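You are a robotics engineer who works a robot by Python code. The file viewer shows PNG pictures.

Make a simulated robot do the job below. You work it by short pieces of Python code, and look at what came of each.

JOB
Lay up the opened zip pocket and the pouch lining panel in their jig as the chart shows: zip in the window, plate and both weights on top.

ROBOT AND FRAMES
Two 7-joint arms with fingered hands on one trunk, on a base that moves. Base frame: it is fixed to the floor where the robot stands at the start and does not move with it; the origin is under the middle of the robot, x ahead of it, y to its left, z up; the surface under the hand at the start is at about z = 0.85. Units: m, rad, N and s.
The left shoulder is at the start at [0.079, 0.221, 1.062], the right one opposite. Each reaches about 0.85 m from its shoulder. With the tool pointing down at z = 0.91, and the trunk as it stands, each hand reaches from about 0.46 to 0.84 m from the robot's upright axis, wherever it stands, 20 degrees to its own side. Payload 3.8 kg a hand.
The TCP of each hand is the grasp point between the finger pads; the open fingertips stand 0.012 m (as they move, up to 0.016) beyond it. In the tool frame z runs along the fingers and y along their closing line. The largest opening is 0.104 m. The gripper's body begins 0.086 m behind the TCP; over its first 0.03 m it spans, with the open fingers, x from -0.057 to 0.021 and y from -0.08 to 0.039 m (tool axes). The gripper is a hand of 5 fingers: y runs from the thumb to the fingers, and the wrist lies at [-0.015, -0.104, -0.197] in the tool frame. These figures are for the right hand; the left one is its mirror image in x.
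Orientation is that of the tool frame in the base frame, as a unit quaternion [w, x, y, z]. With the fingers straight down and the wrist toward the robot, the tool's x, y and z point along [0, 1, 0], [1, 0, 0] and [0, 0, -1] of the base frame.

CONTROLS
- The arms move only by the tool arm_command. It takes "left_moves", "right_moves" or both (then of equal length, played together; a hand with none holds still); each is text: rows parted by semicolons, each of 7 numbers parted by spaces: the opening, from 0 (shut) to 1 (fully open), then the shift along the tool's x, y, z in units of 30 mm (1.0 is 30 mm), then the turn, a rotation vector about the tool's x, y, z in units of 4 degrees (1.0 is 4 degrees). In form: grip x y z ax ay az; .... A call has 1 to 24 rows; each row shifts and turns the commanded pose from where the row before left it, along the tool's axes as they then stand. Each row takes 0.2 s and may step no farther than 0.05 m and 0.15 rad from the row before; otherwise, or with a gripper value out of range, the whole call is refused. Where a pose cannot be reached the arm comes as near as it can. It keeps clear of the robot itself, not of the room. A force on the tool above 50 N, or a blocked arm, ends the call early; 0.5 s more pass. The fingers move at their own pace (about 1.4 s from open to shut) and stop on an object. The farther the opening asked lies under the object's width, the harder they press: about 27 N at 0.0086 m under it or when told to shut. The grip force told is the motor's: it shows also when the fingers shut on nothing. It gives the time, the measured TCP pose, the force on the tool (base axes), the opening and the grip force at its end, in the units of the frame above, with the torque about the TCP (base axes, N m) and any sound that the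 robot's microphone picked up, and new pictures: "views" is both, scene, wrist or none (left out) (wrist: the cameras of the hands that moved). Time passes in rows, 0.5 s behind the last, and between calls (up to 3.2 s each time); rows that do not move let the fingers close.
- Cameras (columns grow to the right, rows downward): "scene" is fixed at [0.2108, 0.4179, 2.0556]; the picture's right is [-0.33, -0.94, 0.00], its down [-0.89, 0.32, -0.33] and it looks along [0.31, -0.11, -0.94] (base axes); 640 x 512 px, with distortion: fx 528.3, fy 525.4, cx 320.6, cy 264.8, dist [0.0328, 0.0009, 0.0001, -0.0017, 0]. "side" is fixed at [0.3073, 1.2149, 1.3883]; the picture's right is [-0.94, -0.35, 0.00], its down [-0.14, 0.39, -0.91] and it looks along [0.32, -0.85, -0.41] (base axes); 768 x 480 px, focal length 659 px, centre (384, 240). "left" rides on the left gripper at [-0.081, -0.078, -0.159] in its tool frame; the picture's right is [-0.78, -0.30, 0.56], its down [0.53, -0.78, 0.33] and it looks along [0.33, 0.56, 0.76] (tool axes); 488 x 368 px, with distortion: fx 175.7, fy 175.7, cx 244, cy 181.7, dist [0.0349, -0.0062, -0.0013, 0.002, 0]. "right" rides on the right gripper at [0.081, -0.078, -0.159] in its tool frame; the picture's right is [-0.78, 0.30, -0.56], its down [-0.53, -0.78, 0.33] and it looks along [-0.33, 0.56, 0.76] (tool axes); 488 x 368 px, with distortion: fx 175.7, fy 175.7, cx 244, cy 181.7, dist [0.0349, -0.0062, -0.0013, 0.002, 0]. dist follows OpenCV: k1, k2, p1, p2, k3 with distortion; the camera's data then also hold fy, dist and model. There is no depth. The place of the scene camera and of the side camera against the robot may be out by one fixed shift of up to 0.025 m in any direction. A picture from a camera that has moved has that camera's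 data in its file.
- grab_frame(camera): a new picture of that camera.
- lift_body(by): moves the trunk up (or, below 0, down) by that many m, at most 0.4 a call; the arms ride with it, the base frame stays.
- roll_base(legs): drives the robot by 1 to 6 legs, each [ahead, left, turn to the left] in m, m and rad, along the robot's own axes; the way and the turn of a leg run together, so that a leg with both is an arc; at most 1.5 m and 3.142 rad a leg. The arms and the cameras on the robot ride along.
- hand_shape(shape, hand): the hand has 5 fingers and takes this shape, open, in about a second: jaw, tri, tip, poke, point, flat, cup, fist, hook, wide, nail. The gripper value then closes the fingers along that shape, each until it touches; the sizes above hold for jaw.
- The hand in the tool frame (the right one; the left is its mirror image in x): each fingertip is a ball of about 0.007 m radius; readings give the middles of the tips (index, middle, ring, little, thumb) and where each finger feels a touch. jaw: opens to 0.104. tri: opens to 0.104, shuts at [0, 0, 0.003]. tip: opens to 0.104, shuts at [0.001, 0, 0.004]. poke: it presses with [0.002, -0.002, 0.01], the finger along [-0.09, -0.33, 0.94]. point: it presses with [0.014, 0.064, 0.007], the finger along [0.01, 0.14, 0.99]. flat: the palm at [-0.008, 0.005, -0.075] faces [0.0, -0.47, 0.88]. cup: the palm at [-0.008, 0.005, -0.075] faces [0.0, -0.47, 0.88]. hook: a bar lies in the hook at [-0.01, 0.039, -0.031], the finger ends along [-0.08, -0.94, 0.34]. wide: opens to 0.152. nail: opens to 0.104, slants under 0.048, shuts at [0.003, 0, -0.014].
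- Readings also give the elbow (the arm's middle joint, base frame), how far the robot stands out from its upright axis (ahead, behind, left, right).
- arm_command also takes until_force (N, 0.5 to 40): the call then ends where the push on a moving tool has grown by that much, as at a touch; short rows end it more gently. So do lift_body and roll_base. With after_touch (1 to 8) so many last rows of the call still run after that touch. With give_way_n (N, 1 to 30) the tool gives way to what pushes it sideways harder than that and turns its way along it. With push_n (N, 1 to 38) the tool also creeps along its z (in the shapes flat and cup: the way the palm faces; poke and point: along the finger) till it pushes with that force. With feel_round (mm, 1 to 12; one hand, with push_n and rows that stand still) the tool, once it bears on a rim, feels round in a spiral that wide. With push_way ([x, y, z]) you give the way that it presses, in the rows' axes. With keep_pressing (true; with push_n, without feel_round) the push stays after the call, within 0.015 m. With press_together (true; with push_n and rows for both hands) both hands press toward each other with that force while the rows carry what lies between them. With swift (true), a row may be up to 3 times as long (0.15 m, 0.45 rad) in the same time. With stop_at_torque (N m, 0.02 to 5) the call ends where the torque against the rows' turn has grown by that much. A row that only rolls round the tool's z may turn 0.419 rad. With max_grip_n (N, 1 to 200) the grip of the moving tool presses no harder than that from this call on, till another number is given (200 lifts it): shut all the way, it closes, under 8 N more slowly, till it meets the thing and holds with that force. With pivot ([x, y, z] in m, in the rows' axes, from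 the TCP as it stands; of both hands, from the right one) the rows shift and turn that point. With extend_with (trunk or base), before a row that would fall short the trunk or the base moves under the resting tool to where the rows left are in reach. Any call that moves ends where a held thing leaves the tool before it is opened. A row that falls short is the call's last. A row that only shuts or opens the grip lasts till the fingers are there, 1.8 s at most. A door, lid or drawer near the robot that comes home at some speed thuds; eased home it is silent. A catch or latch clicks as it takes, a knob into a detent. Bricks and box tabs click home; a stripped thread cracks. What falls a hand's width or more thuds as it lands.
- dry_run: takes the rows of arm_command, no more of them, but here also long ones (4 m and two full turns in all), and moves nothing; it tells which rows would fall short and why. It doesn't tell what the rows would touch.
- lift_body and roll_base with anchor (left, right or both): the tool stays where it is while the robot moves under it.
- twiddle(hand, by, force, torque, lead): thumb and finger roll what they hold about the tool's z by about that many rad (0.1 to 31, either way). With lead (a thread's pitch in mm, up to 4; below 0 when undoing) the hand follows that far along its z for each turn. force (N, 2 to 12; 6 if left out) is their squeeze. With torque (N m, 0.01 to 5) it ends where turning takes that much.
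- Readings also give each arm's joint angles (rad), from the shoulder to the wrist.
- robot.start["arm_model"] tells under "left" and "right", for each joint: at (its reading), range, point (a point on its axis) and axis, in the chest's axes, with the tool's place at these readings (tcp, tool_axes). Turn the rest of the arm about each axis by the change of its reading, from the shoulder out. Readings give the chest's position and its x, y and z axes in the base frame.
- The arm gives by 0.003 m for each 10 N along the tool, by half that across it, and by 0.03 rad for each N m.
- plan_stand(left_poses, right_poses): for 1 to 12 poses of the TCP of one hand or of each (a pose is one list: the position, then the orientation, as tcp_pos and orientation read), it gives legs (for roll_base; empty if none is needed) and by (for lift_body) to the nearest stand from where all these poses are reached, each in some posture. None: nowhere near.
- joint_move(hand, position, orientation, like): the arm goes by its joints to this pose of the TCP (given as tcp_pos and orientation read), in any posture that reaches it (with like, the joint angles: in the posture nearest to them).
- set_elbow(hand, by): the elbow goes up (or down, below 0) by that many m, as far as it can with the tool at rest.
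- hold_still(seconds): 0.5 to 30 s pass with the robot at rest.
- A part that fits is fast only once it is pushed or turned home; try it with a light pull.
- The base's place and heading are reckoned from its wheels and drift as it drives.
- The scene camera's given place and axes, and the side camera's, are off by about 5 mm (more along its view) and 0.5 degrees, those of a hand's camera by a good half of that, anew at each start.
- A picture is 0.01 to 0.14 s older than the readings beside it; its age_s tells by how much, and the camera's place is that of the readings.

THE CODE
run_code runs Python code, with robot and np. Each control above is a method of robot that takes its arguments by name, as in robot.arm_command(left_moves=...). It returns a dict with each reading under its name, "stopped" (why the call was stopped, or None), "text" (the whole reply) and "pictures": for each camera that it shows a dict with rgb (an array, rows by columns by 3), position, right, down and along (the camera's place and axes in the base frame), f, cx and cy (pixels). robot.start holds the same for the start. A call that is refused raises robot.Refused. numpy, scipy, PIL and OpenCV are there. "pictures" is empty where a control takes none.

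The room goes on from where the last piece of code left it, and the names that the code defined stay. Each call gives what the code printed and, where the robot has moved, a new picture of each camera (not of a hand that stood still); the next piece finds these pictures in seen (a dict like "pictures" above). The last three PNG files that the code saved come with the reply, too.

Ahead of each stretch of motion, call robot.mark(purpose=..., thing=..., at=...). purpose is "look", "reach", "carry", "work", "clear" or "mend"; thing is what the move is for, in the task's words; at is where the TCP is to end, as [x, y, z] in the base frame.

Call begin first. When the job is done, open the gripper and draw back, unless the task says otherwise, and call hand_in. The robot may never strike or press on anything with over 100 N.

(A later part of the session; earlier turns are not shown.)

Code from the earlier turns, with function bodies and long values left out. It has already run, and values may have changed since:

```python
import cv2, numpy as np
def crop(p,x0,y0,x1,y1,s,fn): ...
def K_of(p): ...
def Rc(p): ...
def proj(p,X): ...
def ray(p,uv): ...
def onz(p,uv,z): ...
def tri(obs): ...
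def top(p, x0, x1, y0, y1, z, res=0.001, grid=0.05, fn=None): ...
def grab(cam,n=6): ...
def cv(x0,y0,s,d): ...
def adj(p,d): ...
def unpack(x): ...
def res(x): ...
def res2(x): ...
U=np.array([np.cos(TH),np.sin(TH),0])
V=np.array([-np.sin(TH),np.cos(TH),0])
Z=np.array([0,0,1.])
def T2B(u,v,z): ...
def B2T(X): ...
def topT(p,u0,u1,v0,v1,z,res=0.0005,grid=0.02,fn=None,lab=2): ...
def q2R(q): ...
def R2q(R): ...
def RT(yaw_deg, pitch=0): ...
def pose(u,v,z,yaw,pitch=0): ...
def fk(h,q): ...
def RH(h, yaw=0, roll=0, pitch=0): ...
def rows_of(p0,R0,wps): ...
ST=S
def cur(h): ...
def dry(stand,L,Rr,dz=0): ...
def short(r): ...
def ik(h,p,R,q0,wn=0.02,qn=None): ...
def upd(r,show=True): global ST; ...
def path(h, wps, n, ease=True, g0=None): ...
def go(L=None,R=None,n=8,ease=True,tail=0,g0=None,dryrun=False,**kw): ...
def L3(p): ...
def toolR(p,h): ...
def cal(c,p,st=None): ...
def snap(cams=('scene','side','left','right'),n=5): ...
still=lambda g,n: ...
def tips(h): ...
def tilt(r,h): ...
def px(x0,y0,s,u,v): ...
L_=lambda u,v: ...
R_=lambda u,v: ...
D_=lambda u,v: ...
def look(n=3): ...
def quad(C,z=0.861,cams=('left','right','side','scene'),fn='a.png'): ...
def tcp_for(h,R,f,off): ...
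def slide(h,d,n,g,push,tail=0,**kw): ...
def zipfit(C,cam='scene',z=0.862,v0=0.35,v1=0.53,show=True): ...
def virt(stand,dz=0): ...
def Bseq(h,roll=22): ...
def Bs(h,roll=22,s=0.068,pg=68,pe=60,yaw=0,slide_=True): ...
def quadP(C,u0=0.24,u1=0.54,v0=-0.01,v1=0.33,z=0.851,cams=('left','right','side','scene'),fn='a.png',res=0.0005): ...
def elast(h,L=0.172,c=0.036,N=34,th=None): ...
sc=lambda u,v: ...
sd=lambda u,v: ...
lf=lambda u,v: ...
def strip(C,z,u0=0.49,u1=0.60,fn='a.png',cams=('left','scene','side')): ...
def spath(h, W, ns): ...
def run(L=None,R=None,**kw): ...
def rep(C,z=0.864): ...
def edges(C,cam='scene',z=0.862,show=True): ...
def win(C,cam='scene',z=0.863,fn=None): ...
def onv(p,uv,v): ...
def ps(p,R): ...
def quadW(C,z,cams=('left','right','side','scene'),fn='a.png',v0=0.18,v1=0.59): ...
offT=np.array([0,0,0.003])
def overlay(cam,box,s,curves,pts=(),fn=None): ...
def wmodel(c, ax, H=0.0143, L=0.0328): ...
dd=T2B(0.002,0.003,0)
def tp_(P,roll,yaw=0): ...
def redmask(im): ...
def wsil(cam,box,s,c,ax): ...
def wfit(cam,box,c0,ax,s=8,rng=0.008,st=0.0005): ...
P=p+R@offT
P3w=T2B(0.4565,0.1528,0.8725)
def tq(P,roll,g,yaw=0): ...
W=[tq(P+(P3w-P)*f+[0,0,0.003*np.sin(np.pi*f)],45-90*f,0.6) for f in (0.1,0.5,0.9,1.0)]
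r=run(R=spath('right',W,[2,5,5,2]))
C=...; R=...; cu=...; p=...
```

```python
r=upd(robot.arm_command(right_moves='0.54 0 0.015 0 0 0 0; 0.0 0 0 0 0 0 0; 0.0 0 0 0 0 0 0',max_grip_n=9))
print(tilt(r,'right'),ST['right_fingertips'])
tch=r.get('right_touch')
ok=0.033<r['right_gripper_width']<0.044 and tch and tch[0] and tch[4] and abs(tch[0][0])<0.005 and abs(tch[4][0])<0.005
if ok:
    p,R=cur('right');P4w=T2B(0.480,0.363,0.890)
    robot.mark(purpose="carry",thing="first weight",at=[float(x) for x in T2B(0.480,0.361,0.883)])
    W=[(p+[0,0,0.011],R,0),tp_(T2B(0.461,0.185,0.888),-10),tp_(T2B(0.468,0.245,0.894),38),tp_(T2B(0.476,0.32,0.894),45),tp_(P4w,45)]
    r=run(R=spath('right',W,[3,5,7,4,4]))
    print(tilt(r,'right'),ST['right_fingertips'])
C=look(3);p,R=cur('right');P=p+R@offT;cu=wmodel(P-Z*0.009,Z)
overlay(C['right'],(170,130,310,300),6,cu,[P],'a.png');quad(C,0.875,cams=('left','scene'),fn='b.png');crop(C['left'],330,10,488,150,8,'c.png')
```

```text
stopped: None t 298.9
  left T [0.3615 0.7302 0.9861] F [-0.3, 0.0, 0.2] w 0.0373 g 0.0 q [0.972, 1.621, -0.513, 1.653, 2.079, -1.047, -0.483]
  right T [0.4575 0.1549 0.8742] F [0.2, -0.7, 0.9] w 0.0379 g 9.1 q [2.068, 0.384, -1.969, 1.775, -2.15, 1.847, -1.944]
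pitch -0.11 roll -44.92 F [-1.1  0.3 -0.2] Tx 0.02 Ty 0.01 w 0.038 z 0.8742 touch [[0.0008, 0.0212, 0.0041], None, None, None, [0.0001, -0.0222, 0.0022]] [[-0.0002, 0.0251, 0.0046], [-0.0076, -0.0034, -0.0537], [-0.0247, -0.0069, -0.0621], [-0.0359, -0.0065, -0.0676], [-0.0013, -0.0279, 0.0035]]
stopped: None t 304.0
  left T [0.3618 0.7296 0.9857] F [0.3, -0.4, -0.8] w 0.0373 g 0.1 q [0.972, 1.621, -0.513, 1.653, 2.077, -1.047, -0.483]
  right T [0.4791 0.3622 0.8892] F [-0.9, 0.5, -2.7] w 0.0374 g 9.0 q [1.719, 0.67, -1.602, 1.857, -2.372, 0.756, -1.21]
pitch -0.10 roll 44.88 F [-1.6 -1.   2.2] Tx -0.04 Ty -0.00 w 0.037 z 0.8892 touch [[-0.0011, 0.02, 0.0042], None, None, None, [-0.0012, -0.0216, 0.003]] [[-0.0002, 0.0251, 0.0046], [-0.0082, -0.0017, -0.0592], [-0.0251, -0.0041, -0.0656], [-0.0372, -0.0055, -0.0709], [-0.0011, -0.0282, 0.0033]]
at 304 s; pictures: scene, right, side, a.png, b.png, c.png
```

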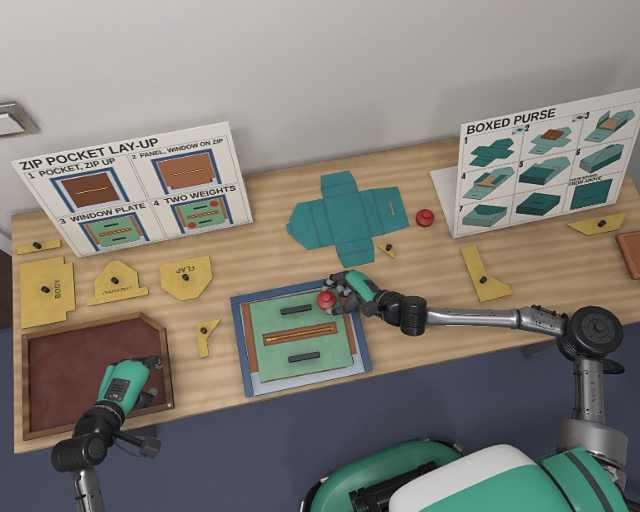

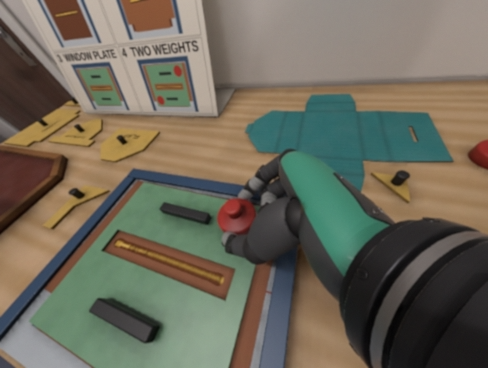

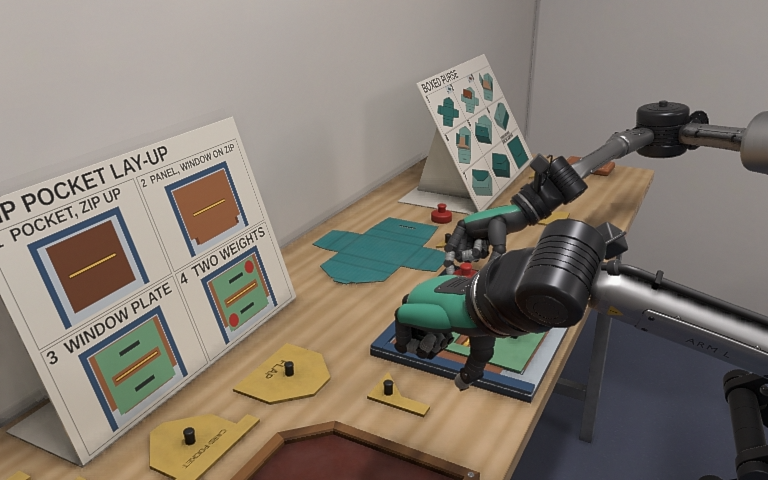

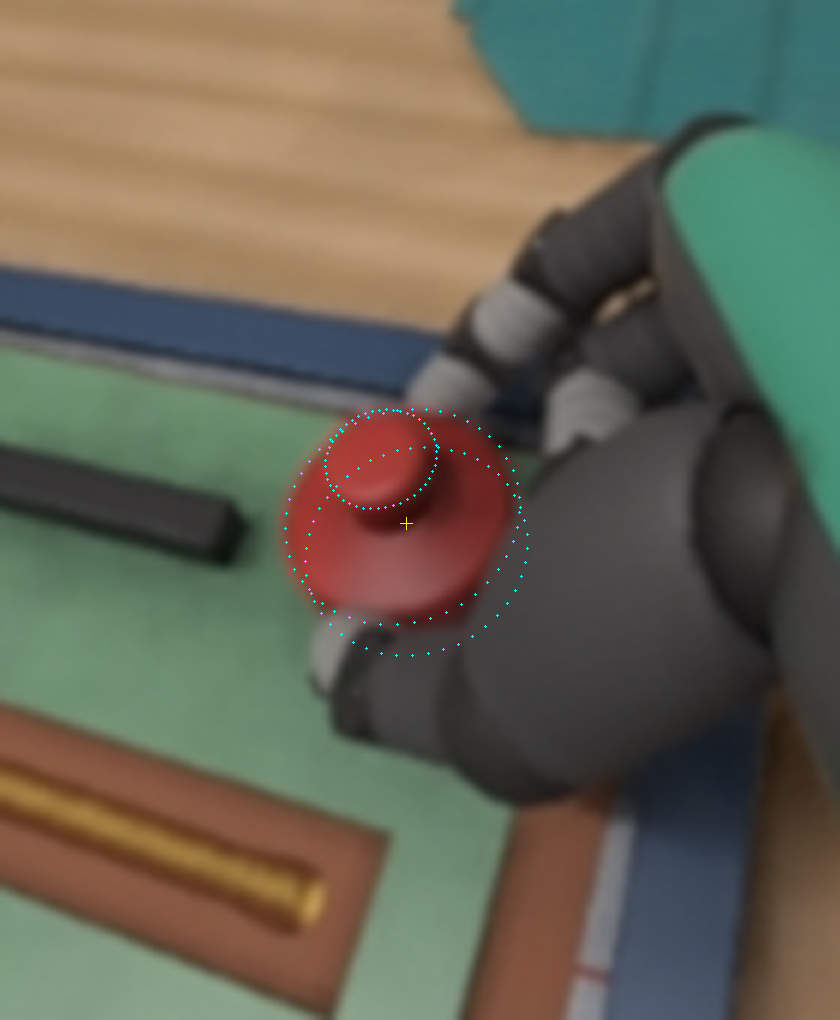

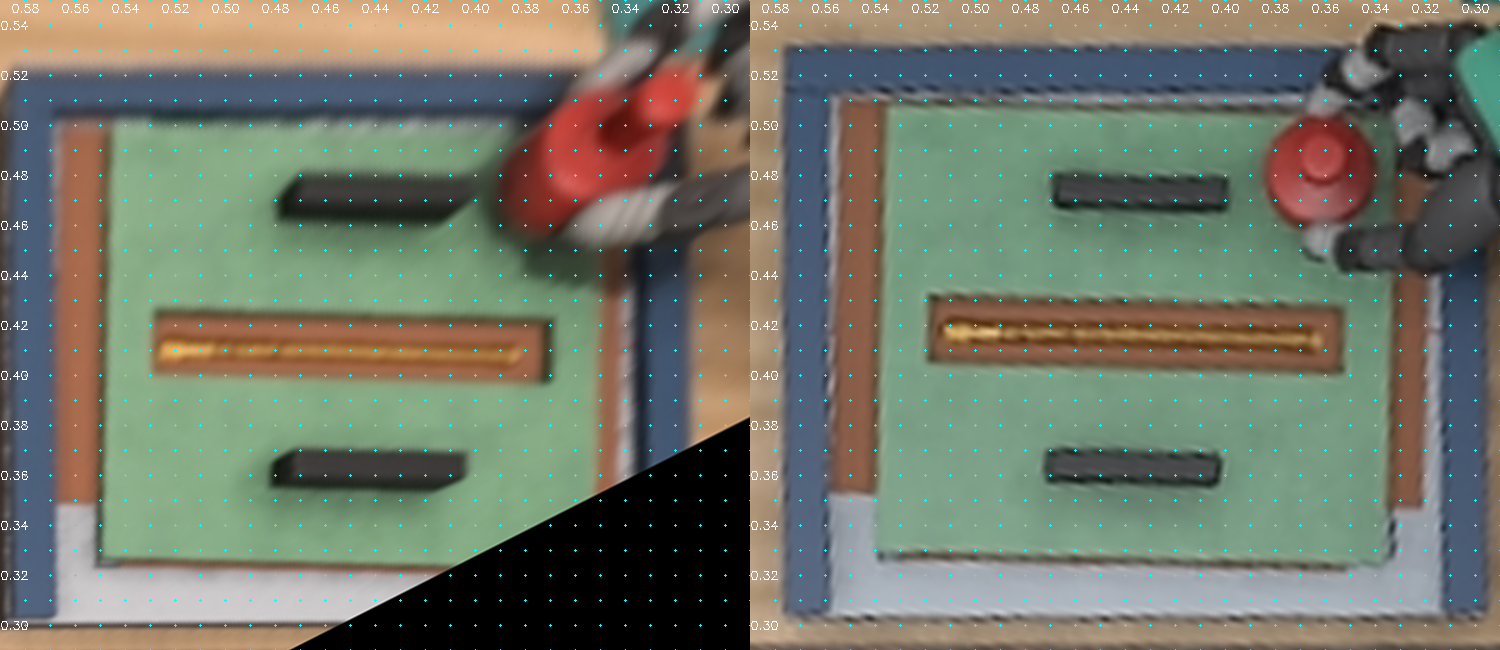

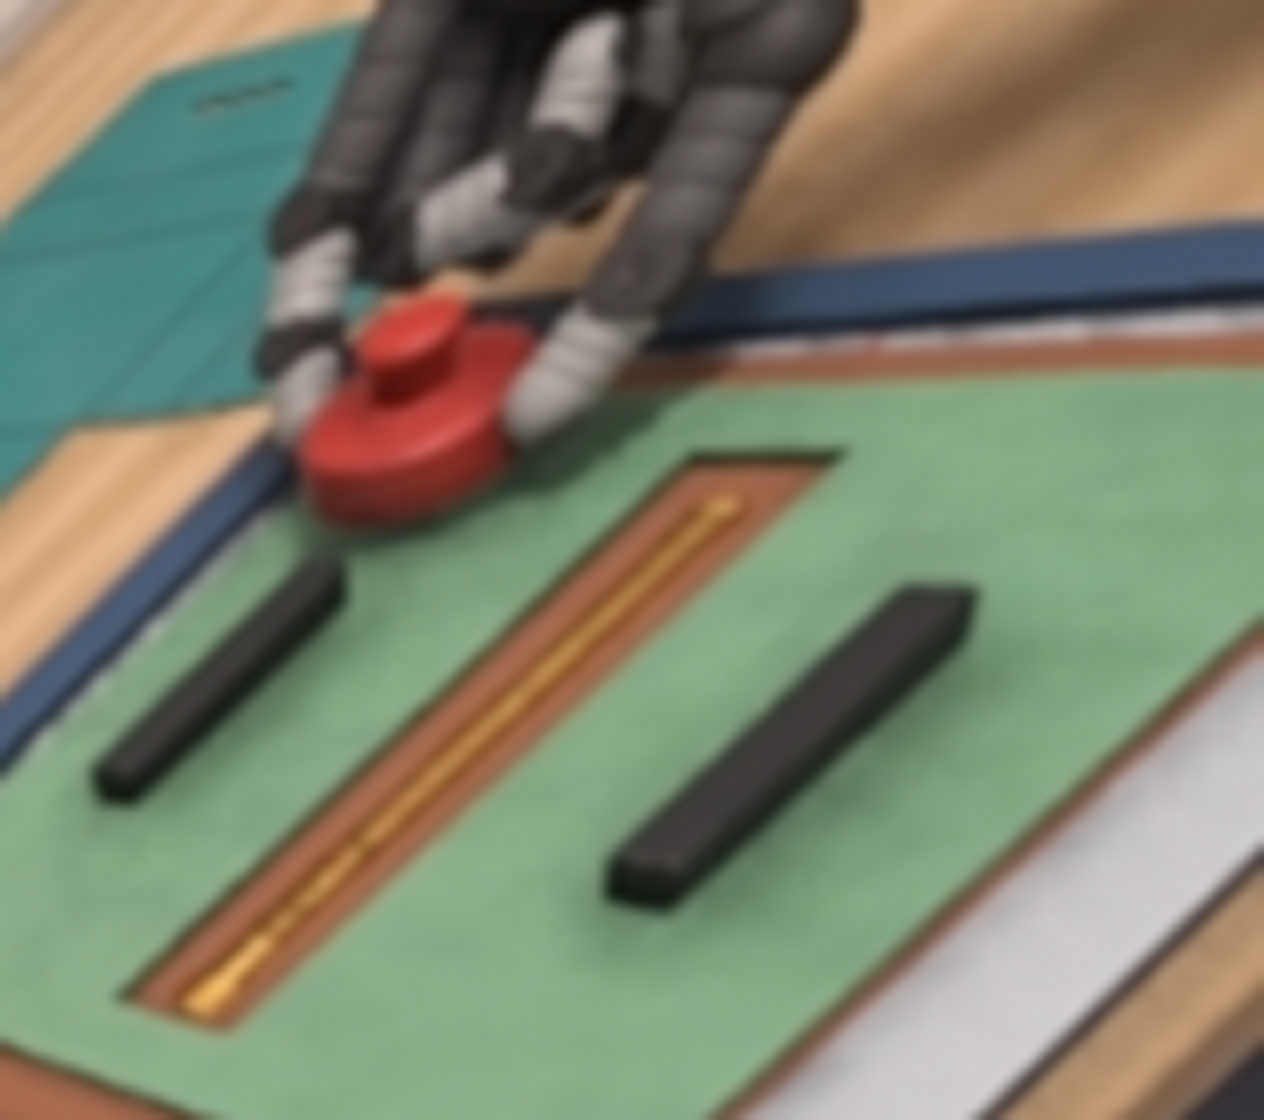

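```python
p,R=cur('right')
r=run(R=spath('right',[(p+T2B(0.0003,-0.0005,-0.003),R,0),(p+T2B(0.0003,-0.0005,-0.016),R,0)],[2,8]),until_force=3)
print(tilt(r,'right'),tips('right'))
P5w=T2B(0.6432,0.0855,0.8605);R5=RH('right',15,-22,0);p5=P5w-R5@offT
Wn=[(p5+[0,0,0.05],R5,0.6),(p5,R5,0.6),(p5+[0,0,0.04],R5,0.6),tq(T2B(0.48,0.36,0.93),-22,0,25),tq(T2B(0.3595,0.5128,0.90),-22,0,35),tq(T2B(0.3595,0.5128,0.877),-22,0,35)]
print(short(robot.dry_run(right_moves=rows_of(*cur('right'),Wn))))
C=look(2);quad(C,0.866,cams=('right','scene'),fn='b.png');crop(C['left'],330,10,488,150,8,'c.png')
```

```text
stopped: stopped in row 9 (right hand): the force on the tool changed by as much as was asked; the commanded pose now lies on the row's line, as far along as the tool got t 306.3
  left T [0.3615 0.7293 0.9859] F [-0.3, -0.7, 0.8] w 0.0373 g 0.1 q [0.972, 1.621, -0.513, 1.653, 2.079, -1.047, -0.483]
  right T [0.4789 0.3614 0.8817] F [0.5, 0.1, 0.3] w 0.0376 g 8.5 q [1.698, 0.67, -1.604, 1.855, -2.402, 0.749, -1.199]
pitch 0.15 roll 44.74 F [ 0.3  0.5 -0.1] Tx -0.02 Ty 0.01 w 0.038 z 0.8817 touch [[-0.0004, 0.0192, 0.0043], None, None, None, [0.0004, -0.0221, 0.0032]] [[0.504  0.3645 0.8784]
 [0.4771 0.3139 0.918 ]
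 [0.4747 0.2973 0.9106]
 [0.4734 0.285  0.9059]
 [0.4507 0.3634 0.8794]]
['every row is in reach']
at 306 s; pictures: scene, right, side, b.png, c.png
```

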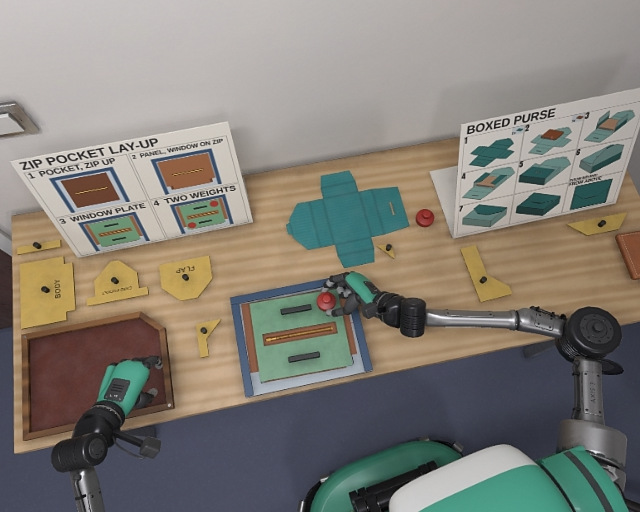

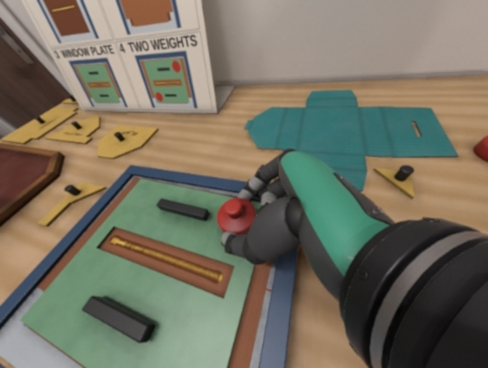

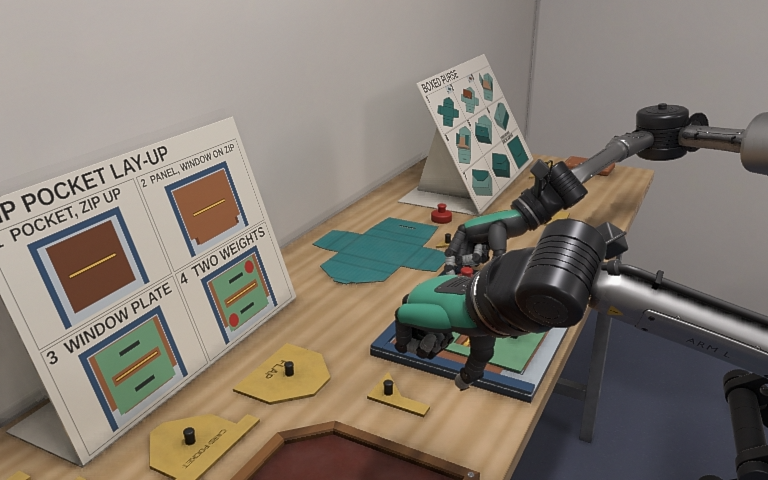

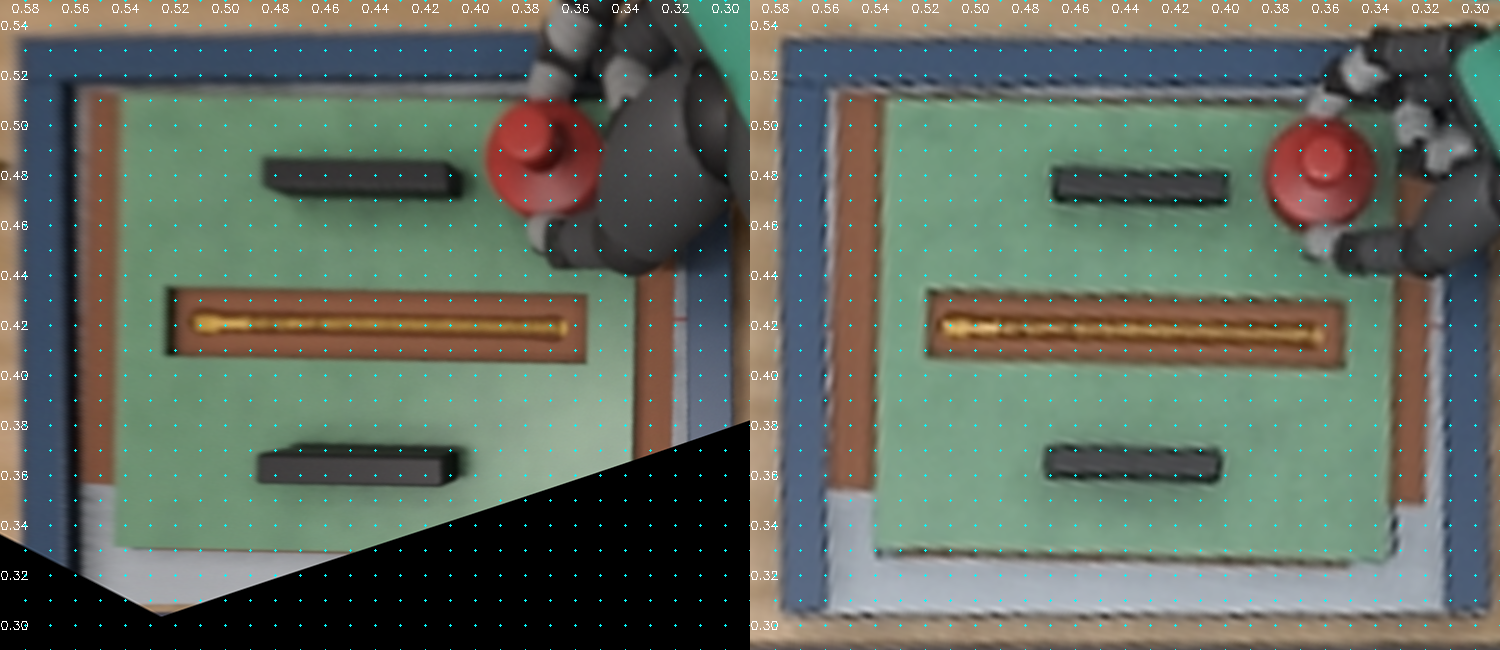

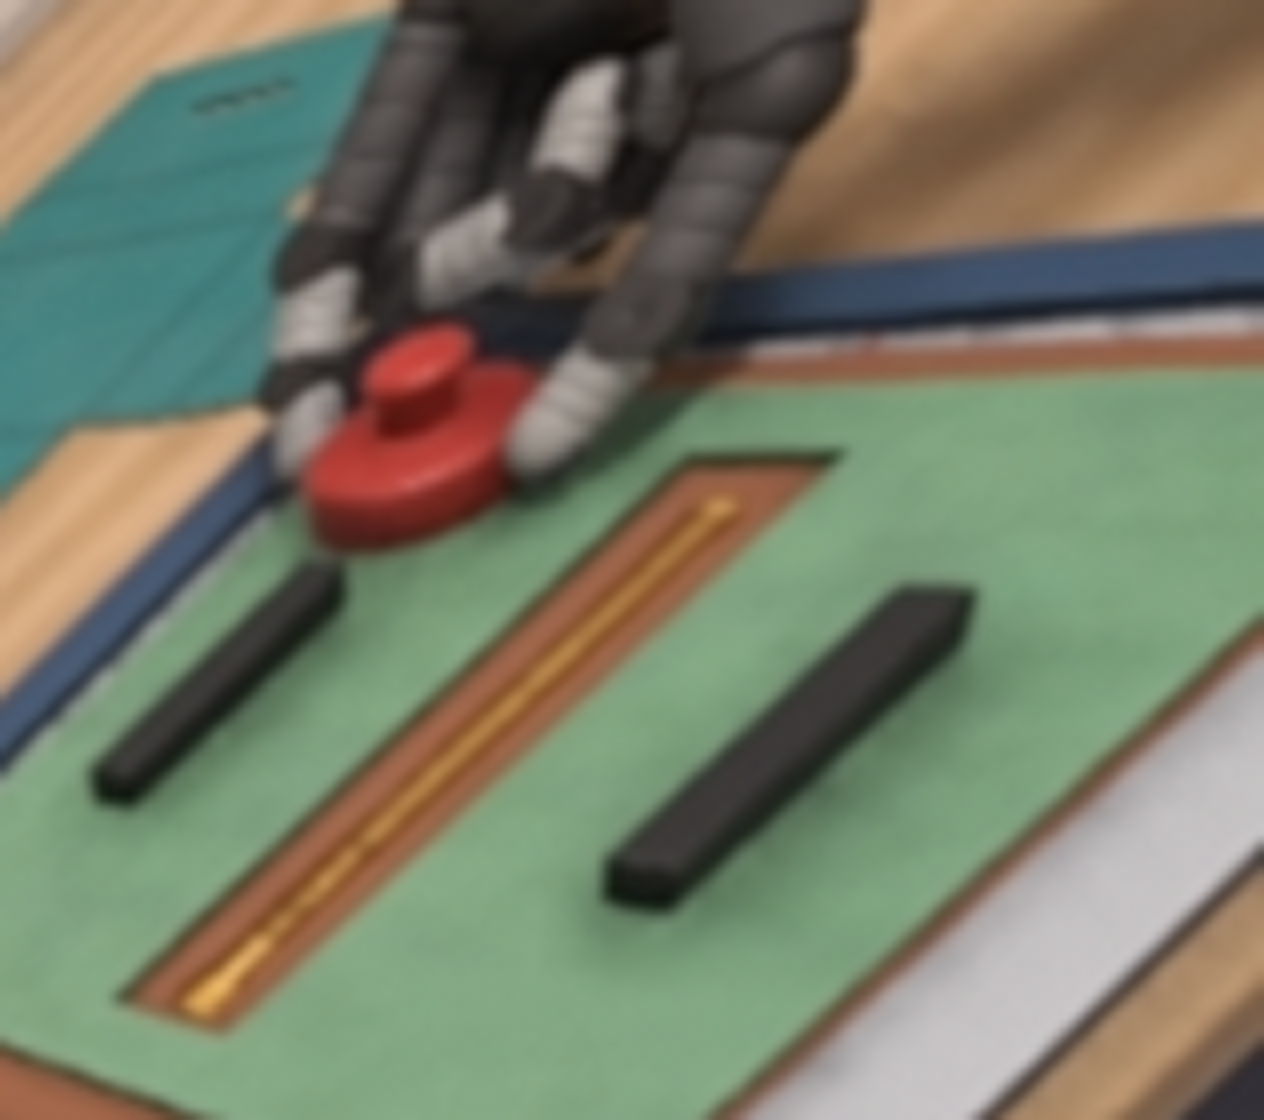

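```python
p,R=cur('right')
robot.mark(purpose="clear",thing="first weight",at=[float(x) for x in p+[0,0,0.04]])
r=run(R=[(p,R,0.6),(p+[0,0,0.012],R,0.6),(p+[0,0,0.032],R,0.6)])
robot.mark(purpose="reach",thing="second weight",at=[float(x) for x in p5])
W=[tq(T2B(0.50,0.325,0.935),30,0.6,4),tq(T2B(0.545,0.25,0.94),5,0.6,10),tq(T2B(0.61,0.14,0.928),-18,0.62,15),(p5+T2B(-0.002,0.008,0.036),R5,0.62),(p5+[0,0,0.011],R5,0.62),(p5+[0,0,0.002],R5,0.62)]
r=run(R=spath('right',W,[3,4,4,4,3,3]))
if r:
    print(tilt(r,'right'),tips('right'));C=look(3);p,R=cur('right');tp=p+np.array(ST['right_fingertips'])@R.T;pts=[tp[0],tp[4],(tp[0]+tp[4])/2]
    cu=wmodel(T2B(0.6432,0.0855,0.851),Z)
    overlay(C['right'],(200,160,290,280),9,cu,pts,'a.png');quad(C,0.866,cams=('left','scene'),fn='b.png');overlay(C['side'],(405,170,485,235),14,[c-dd for c in cu],[q-dd for q in pts],'c.png');
```

```text
stopped: None t 308.3
  left T [0.3614 0.7295 0.986 ] F [-0.4, 0.1, 0.0] w 0.0373 g 0.1 q [0.972, 1.621, -0.513, 1.653, 2.079, -1.047, -0.483]
  right T [0.48   0.3621 0.9144] F [0.0, 0.3, -0.2] w 0.0625 g 0.0 q [1.758, 0.674, -1.576, 1.866, -2.307, 0.787, -1.243]
stopped: None t 312.9
  left T [0.3615 0.7293 0.986 ] F [0.4, 0.7, -0.3] w 0.0373 g 0.2 q [0.977, 1.625, -0.506, 1.655, 2.079, -1.054, -0.48]
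  right T [0.6424 0.0842 0.8639] F [0.0, 0.7, 0.3] w 0.0646 g 0.0 q [1.988, 0.632, -1.881, 1.302, -2.066, 1.047, -2.525]
pitch -0.00 roll -21.73 F [ 0.5  0.1 -0.5] Tx -0.00 Ty 0.01 w 0.065 z 0.8639 touch None [[0.6802 0.0926 0.8602]
 [0.6356 0.0932 0.9111]
 [0.636  0.0802 0.9238]
 [0.6382 0.0707 0.9353]
 [0.6031 0.0722 0.8616]]
at 313 s; pictures: scene, right, side, a.png, b.png, c.png
```

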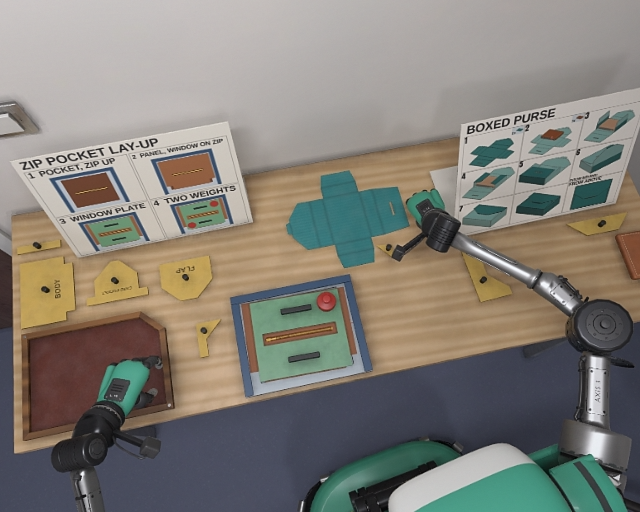

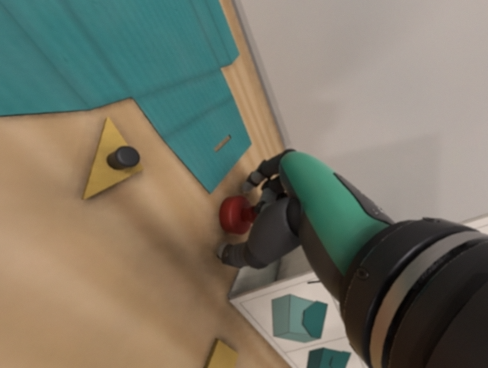

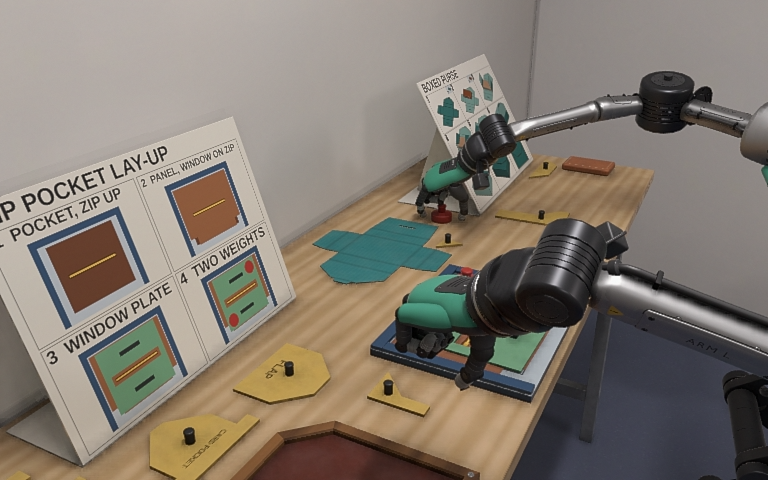

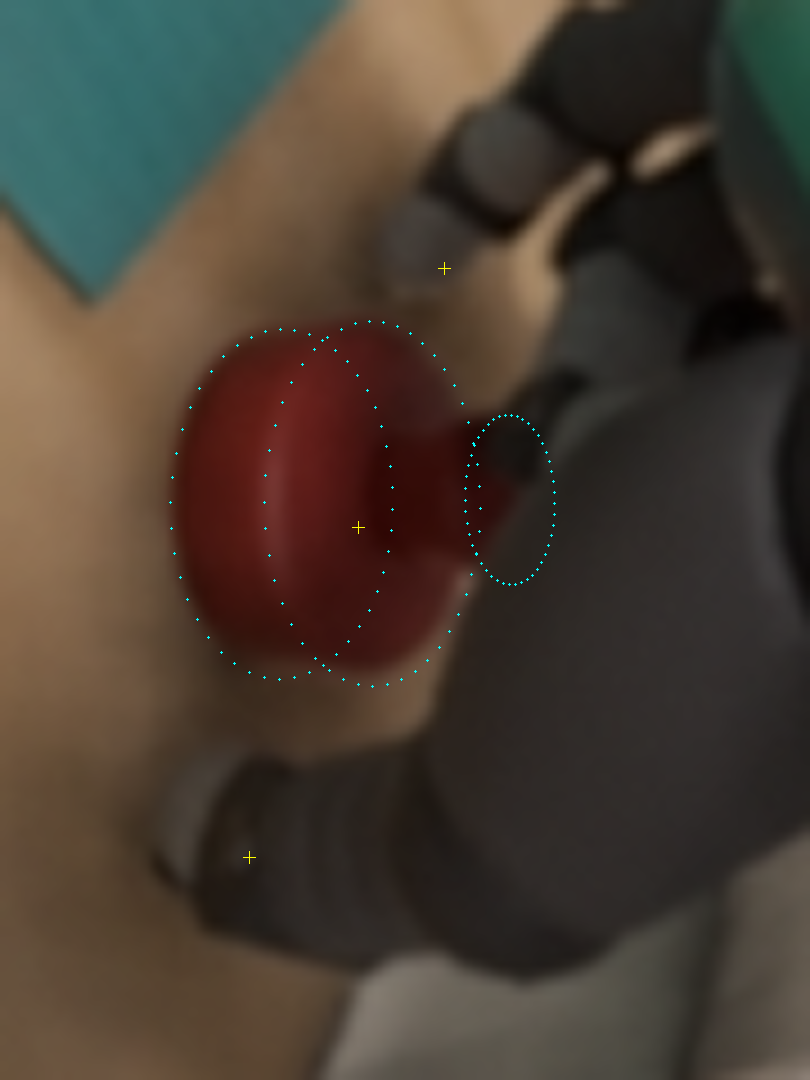

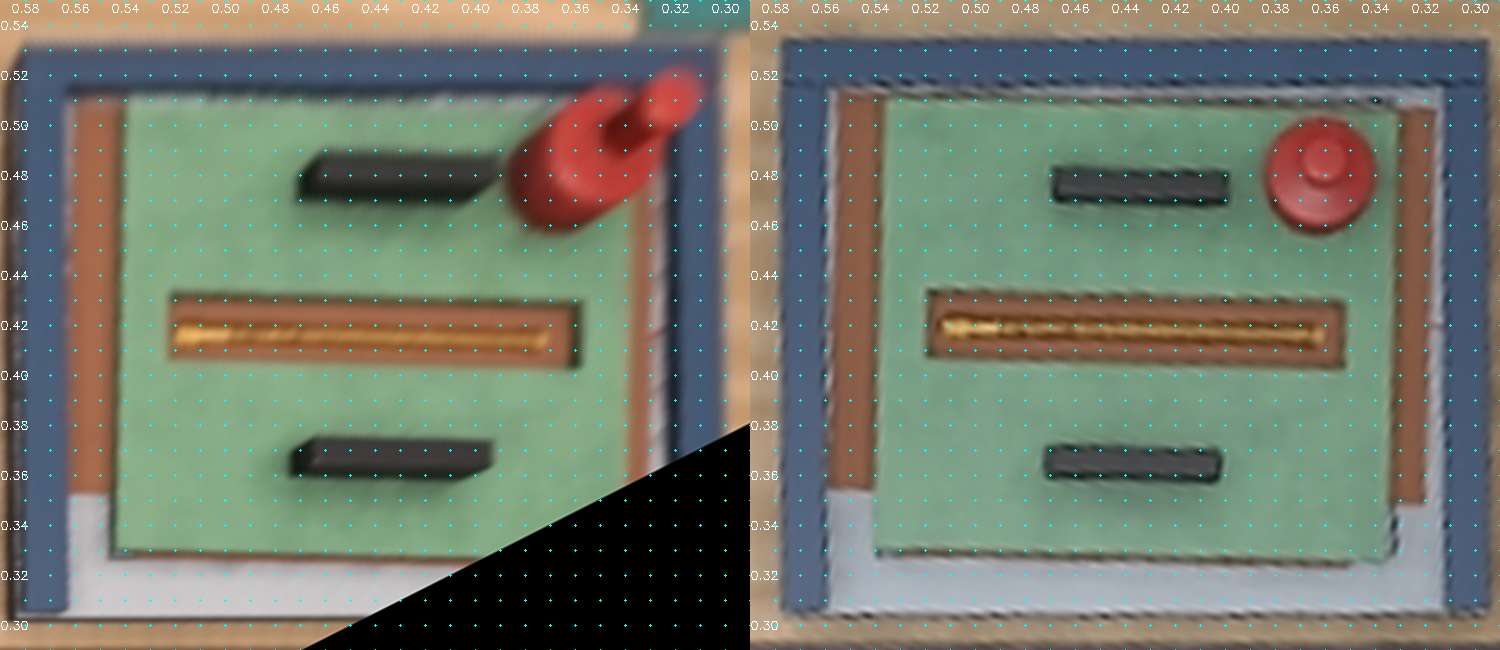

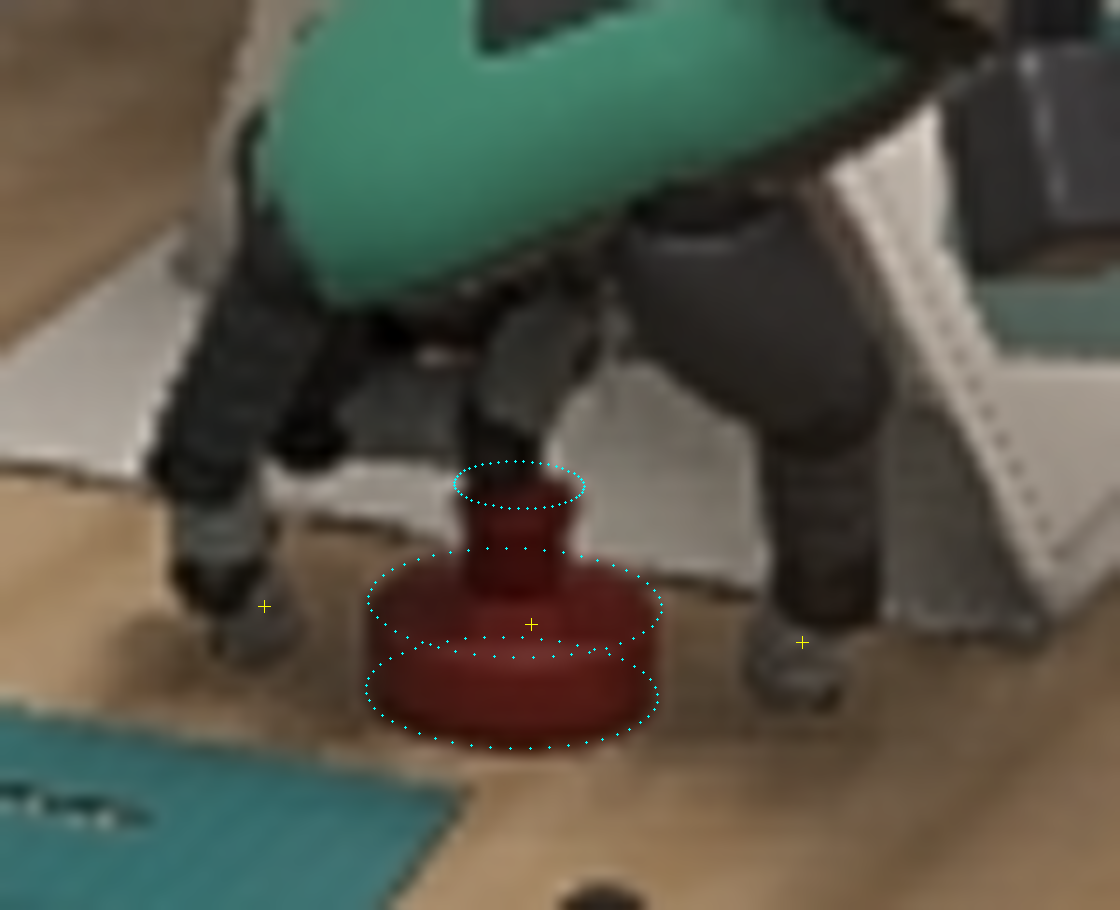

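```python
p,R=cur('right');p1=p+T2B(0.0015,0.003,0.001)
r=upd(robot.arm_command(right_moves=rows_of(p,R,[(p1,R,0.56),(p1,R,0),(p1,R,0)]),max_grip_n=9))
print(tilt(r,'right'),ST['right_fingertips'])
tch=r.get('right_touch')
ok=0.033<r['right_gripper_width']<0.044 and tch and tch[0] and tch[4] and abs(tch[0][0])<0.005 and abs(tch[4][0])<0.005
if ok:
    p,R=cur('right');P6w=T2B(0.3595,0.5128,0.889)
    robot.mark(purpose="carry",thing="second weight",at=[float(x) for x in T2B(0.3595,0.5138,0.88)])
    W=[(p+[0,0,0.014],R,0),tq(T2B(0.60,0.105,0.895),-22,0,15),tq(T2B(0.45,0.21,0.904),-22,0,22),tq(T2B(0.385,0.35,0.907),-22,0,28),tq(T2B(0.361,0.50,0.904),-22,0,32),tq(P6w,-22,0,32)]
    r=run(R=spath('right',W,[2,3,5,5,6,3]))
    print(tilt(r,'right'),ST['right_fingertips'])
C=look(3);p,R=cur('right');P=p+R@offT;cu=wmodel(P-Z*0.009,Z)
overlay(C['right'],(170,130,310,300),6,cu,[P],'a.png');quad(C,0.866,cams=('right','scene'),fn='b.png');crop(C['left'],280,40,488,220,6,'c.png')
```

```text
stopped: None t 315.2
  left T [0.3616 0.7293 0.986 ] F [-0.6, -0.4, 0.5] w 0.0373 g 0.1 q [0.977, 1.625, -0.506, 1.655, 2.079, -1.054, -0.48]
  right T [0.644  0.0885 0.8651] F [0.7, 0.6, 0.5] w 0.0354 g 9.1 q [1.99, 0.623, -1.878, 1.293, -2.065, 1.051, -2.527]
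pitch 0.16 roll -21.74 F [ 0.3  0.8 -0.6] Tx -0.00 Ty -0.01 w 0.035 z 0.8651 touch [[-0.0001, 0.0195, 0.0044], None, None, None, [-0.0011, -0.0228, 0.0037]] [[0.0006, 0.024, 0.0038], [-0.0091, -0.0039, -0.0532], [-0.0252, -0.0069, -0.0627], [-0.0365, -0.0077, -0.0666], [-0.0002, -0.0281, 0.0031]]
stopped: None t 320.5
  left T [0.3615 0.7295 0.9857] F [-0.3, -0.5, -0.3] w 0.0373 g 0.1 q [0.97, 1.621, -0.515, 1.653, 2.079, -1.047, -0.483]
  right T [0.3617 0.5151 0.8902] F [0.6, 0.8, -2.0] w 0.0366 g 8.8 q [1.909, -0.332, -1.627, 1.216, -2.182, 1.545, -2.119]
pitch -0.33 roll -22.03 F [1.2 0.9 1.7] Tx -0.03 Ty 0.01 w 0.037 z 0.8902 touch [[-0.0001, 0.0192, 0.0038], None, None, None, [-0.0001, -0.0224, 0.0028]] [[-0.0004, 0.0239, 0.0043], [-0.0091, -0.0029, -0.0595], [-0.0248, -0.005, -0.0657], [-0.0371, -0.0055, -0.0692], [-0.0002, -0.0281, 0.0031]]
at 320 s; pictures: scene, right, side, a.png, b.png, c.png
```

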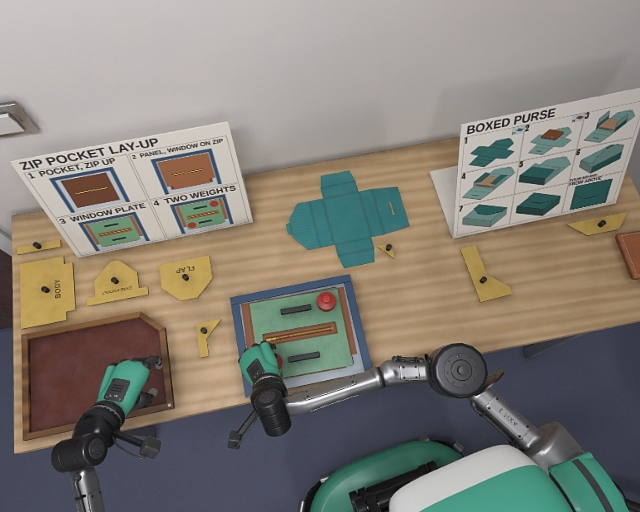

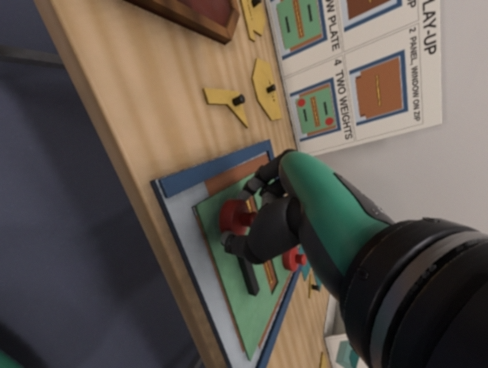

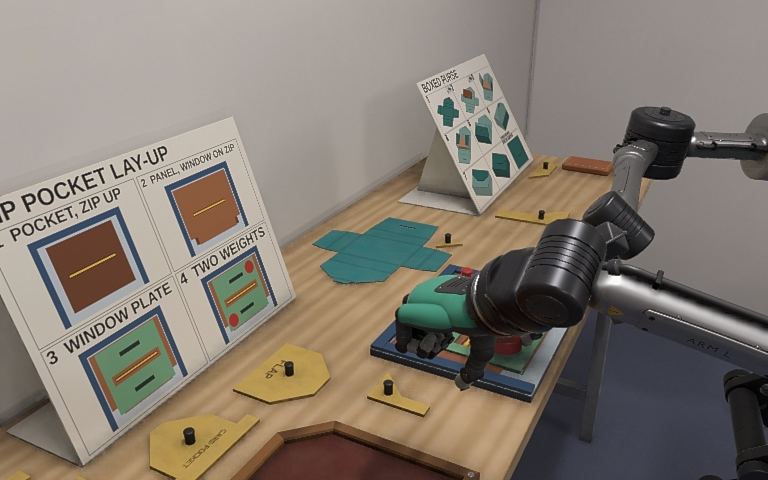

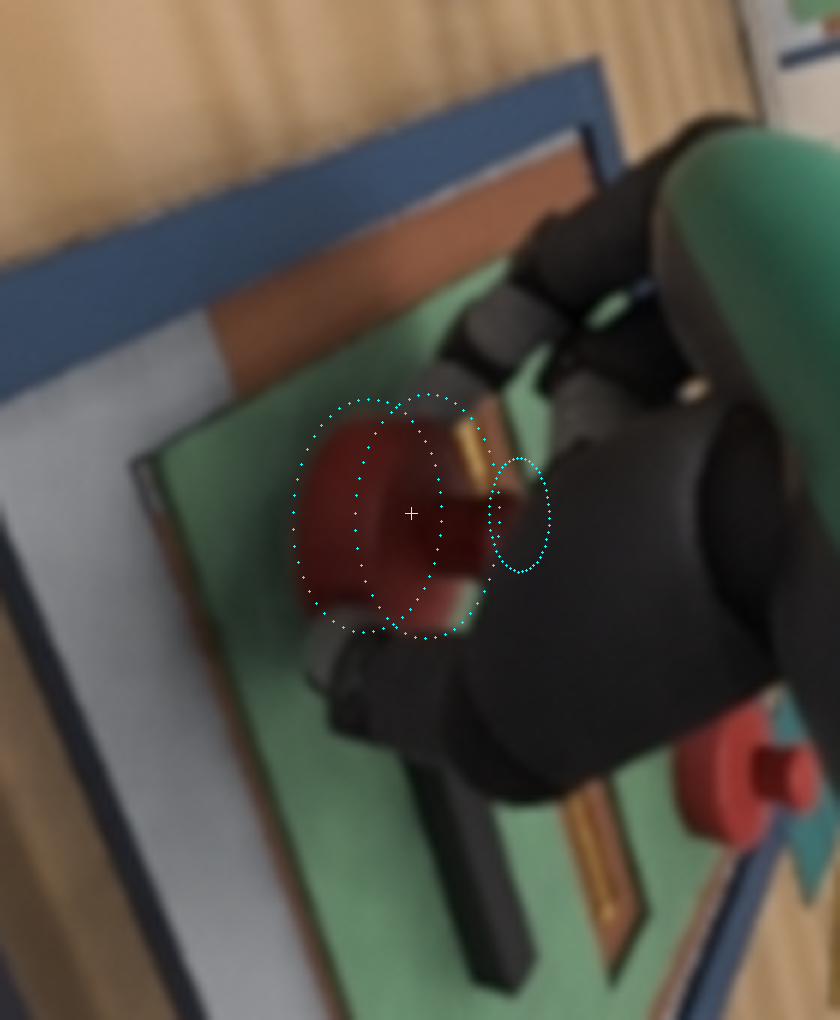

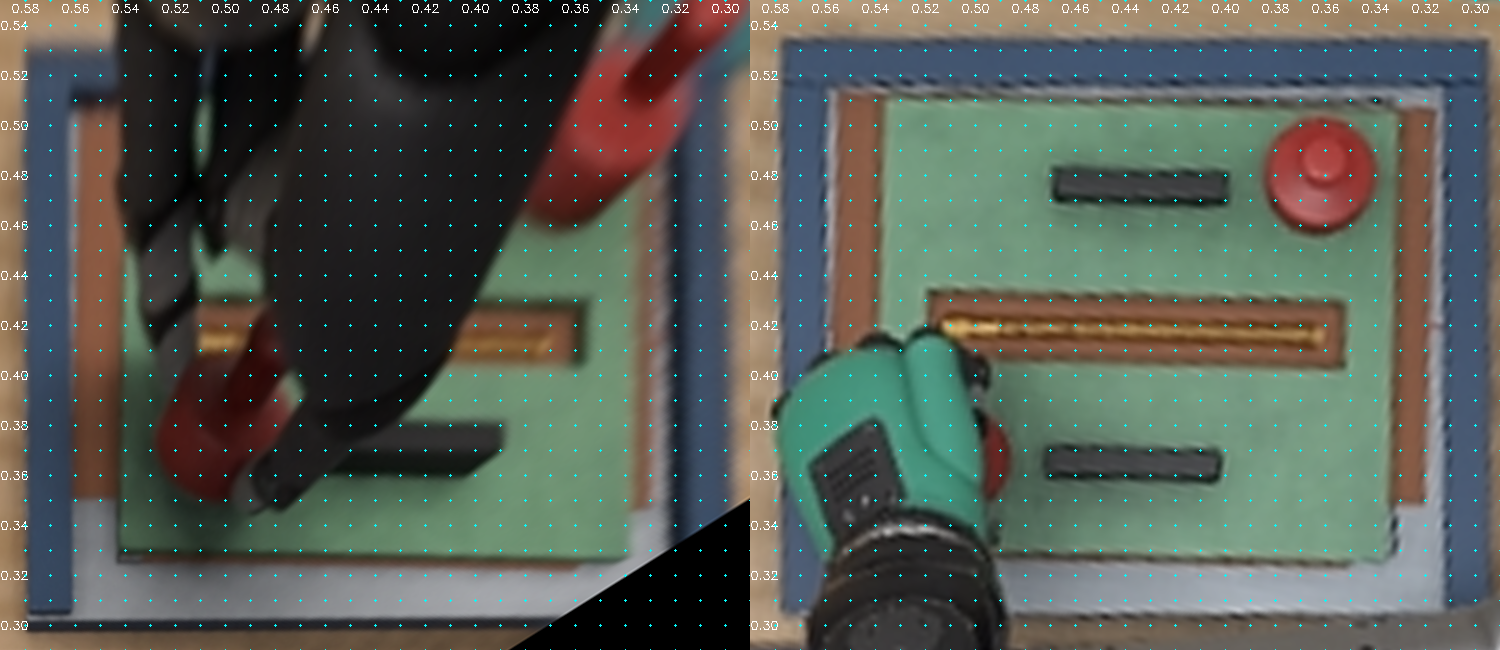

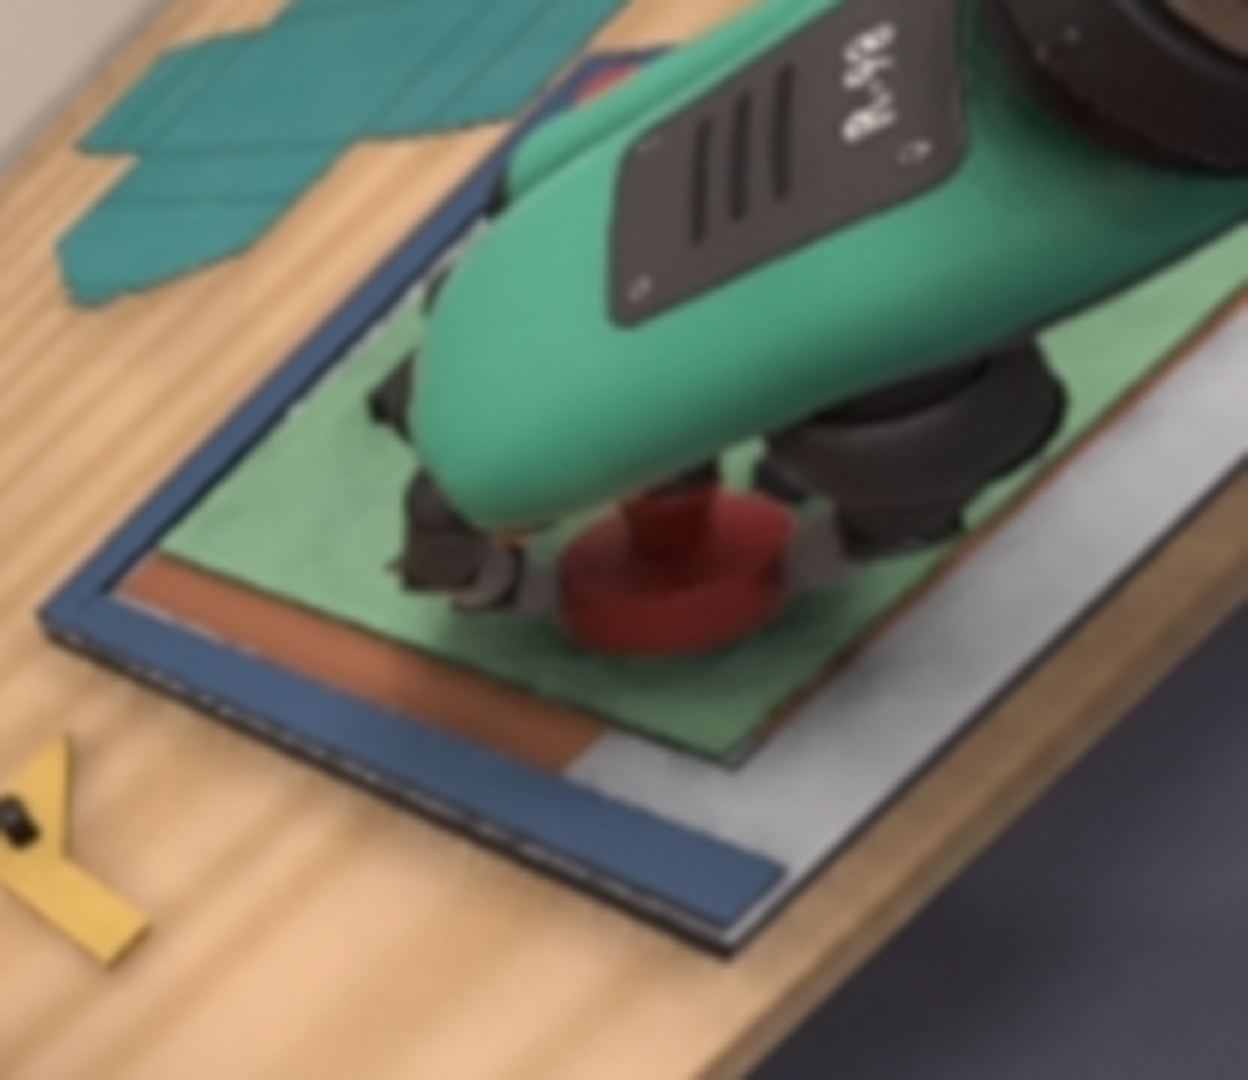

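```python
p,R=cur('right'); print(B2T(p))
C=look(3)
quad(C,0.866,cams=('left','scene'))
```

```text
[0.36165776 0.51508418 0.8902    ]
at 320 s; pictures: a.png
```

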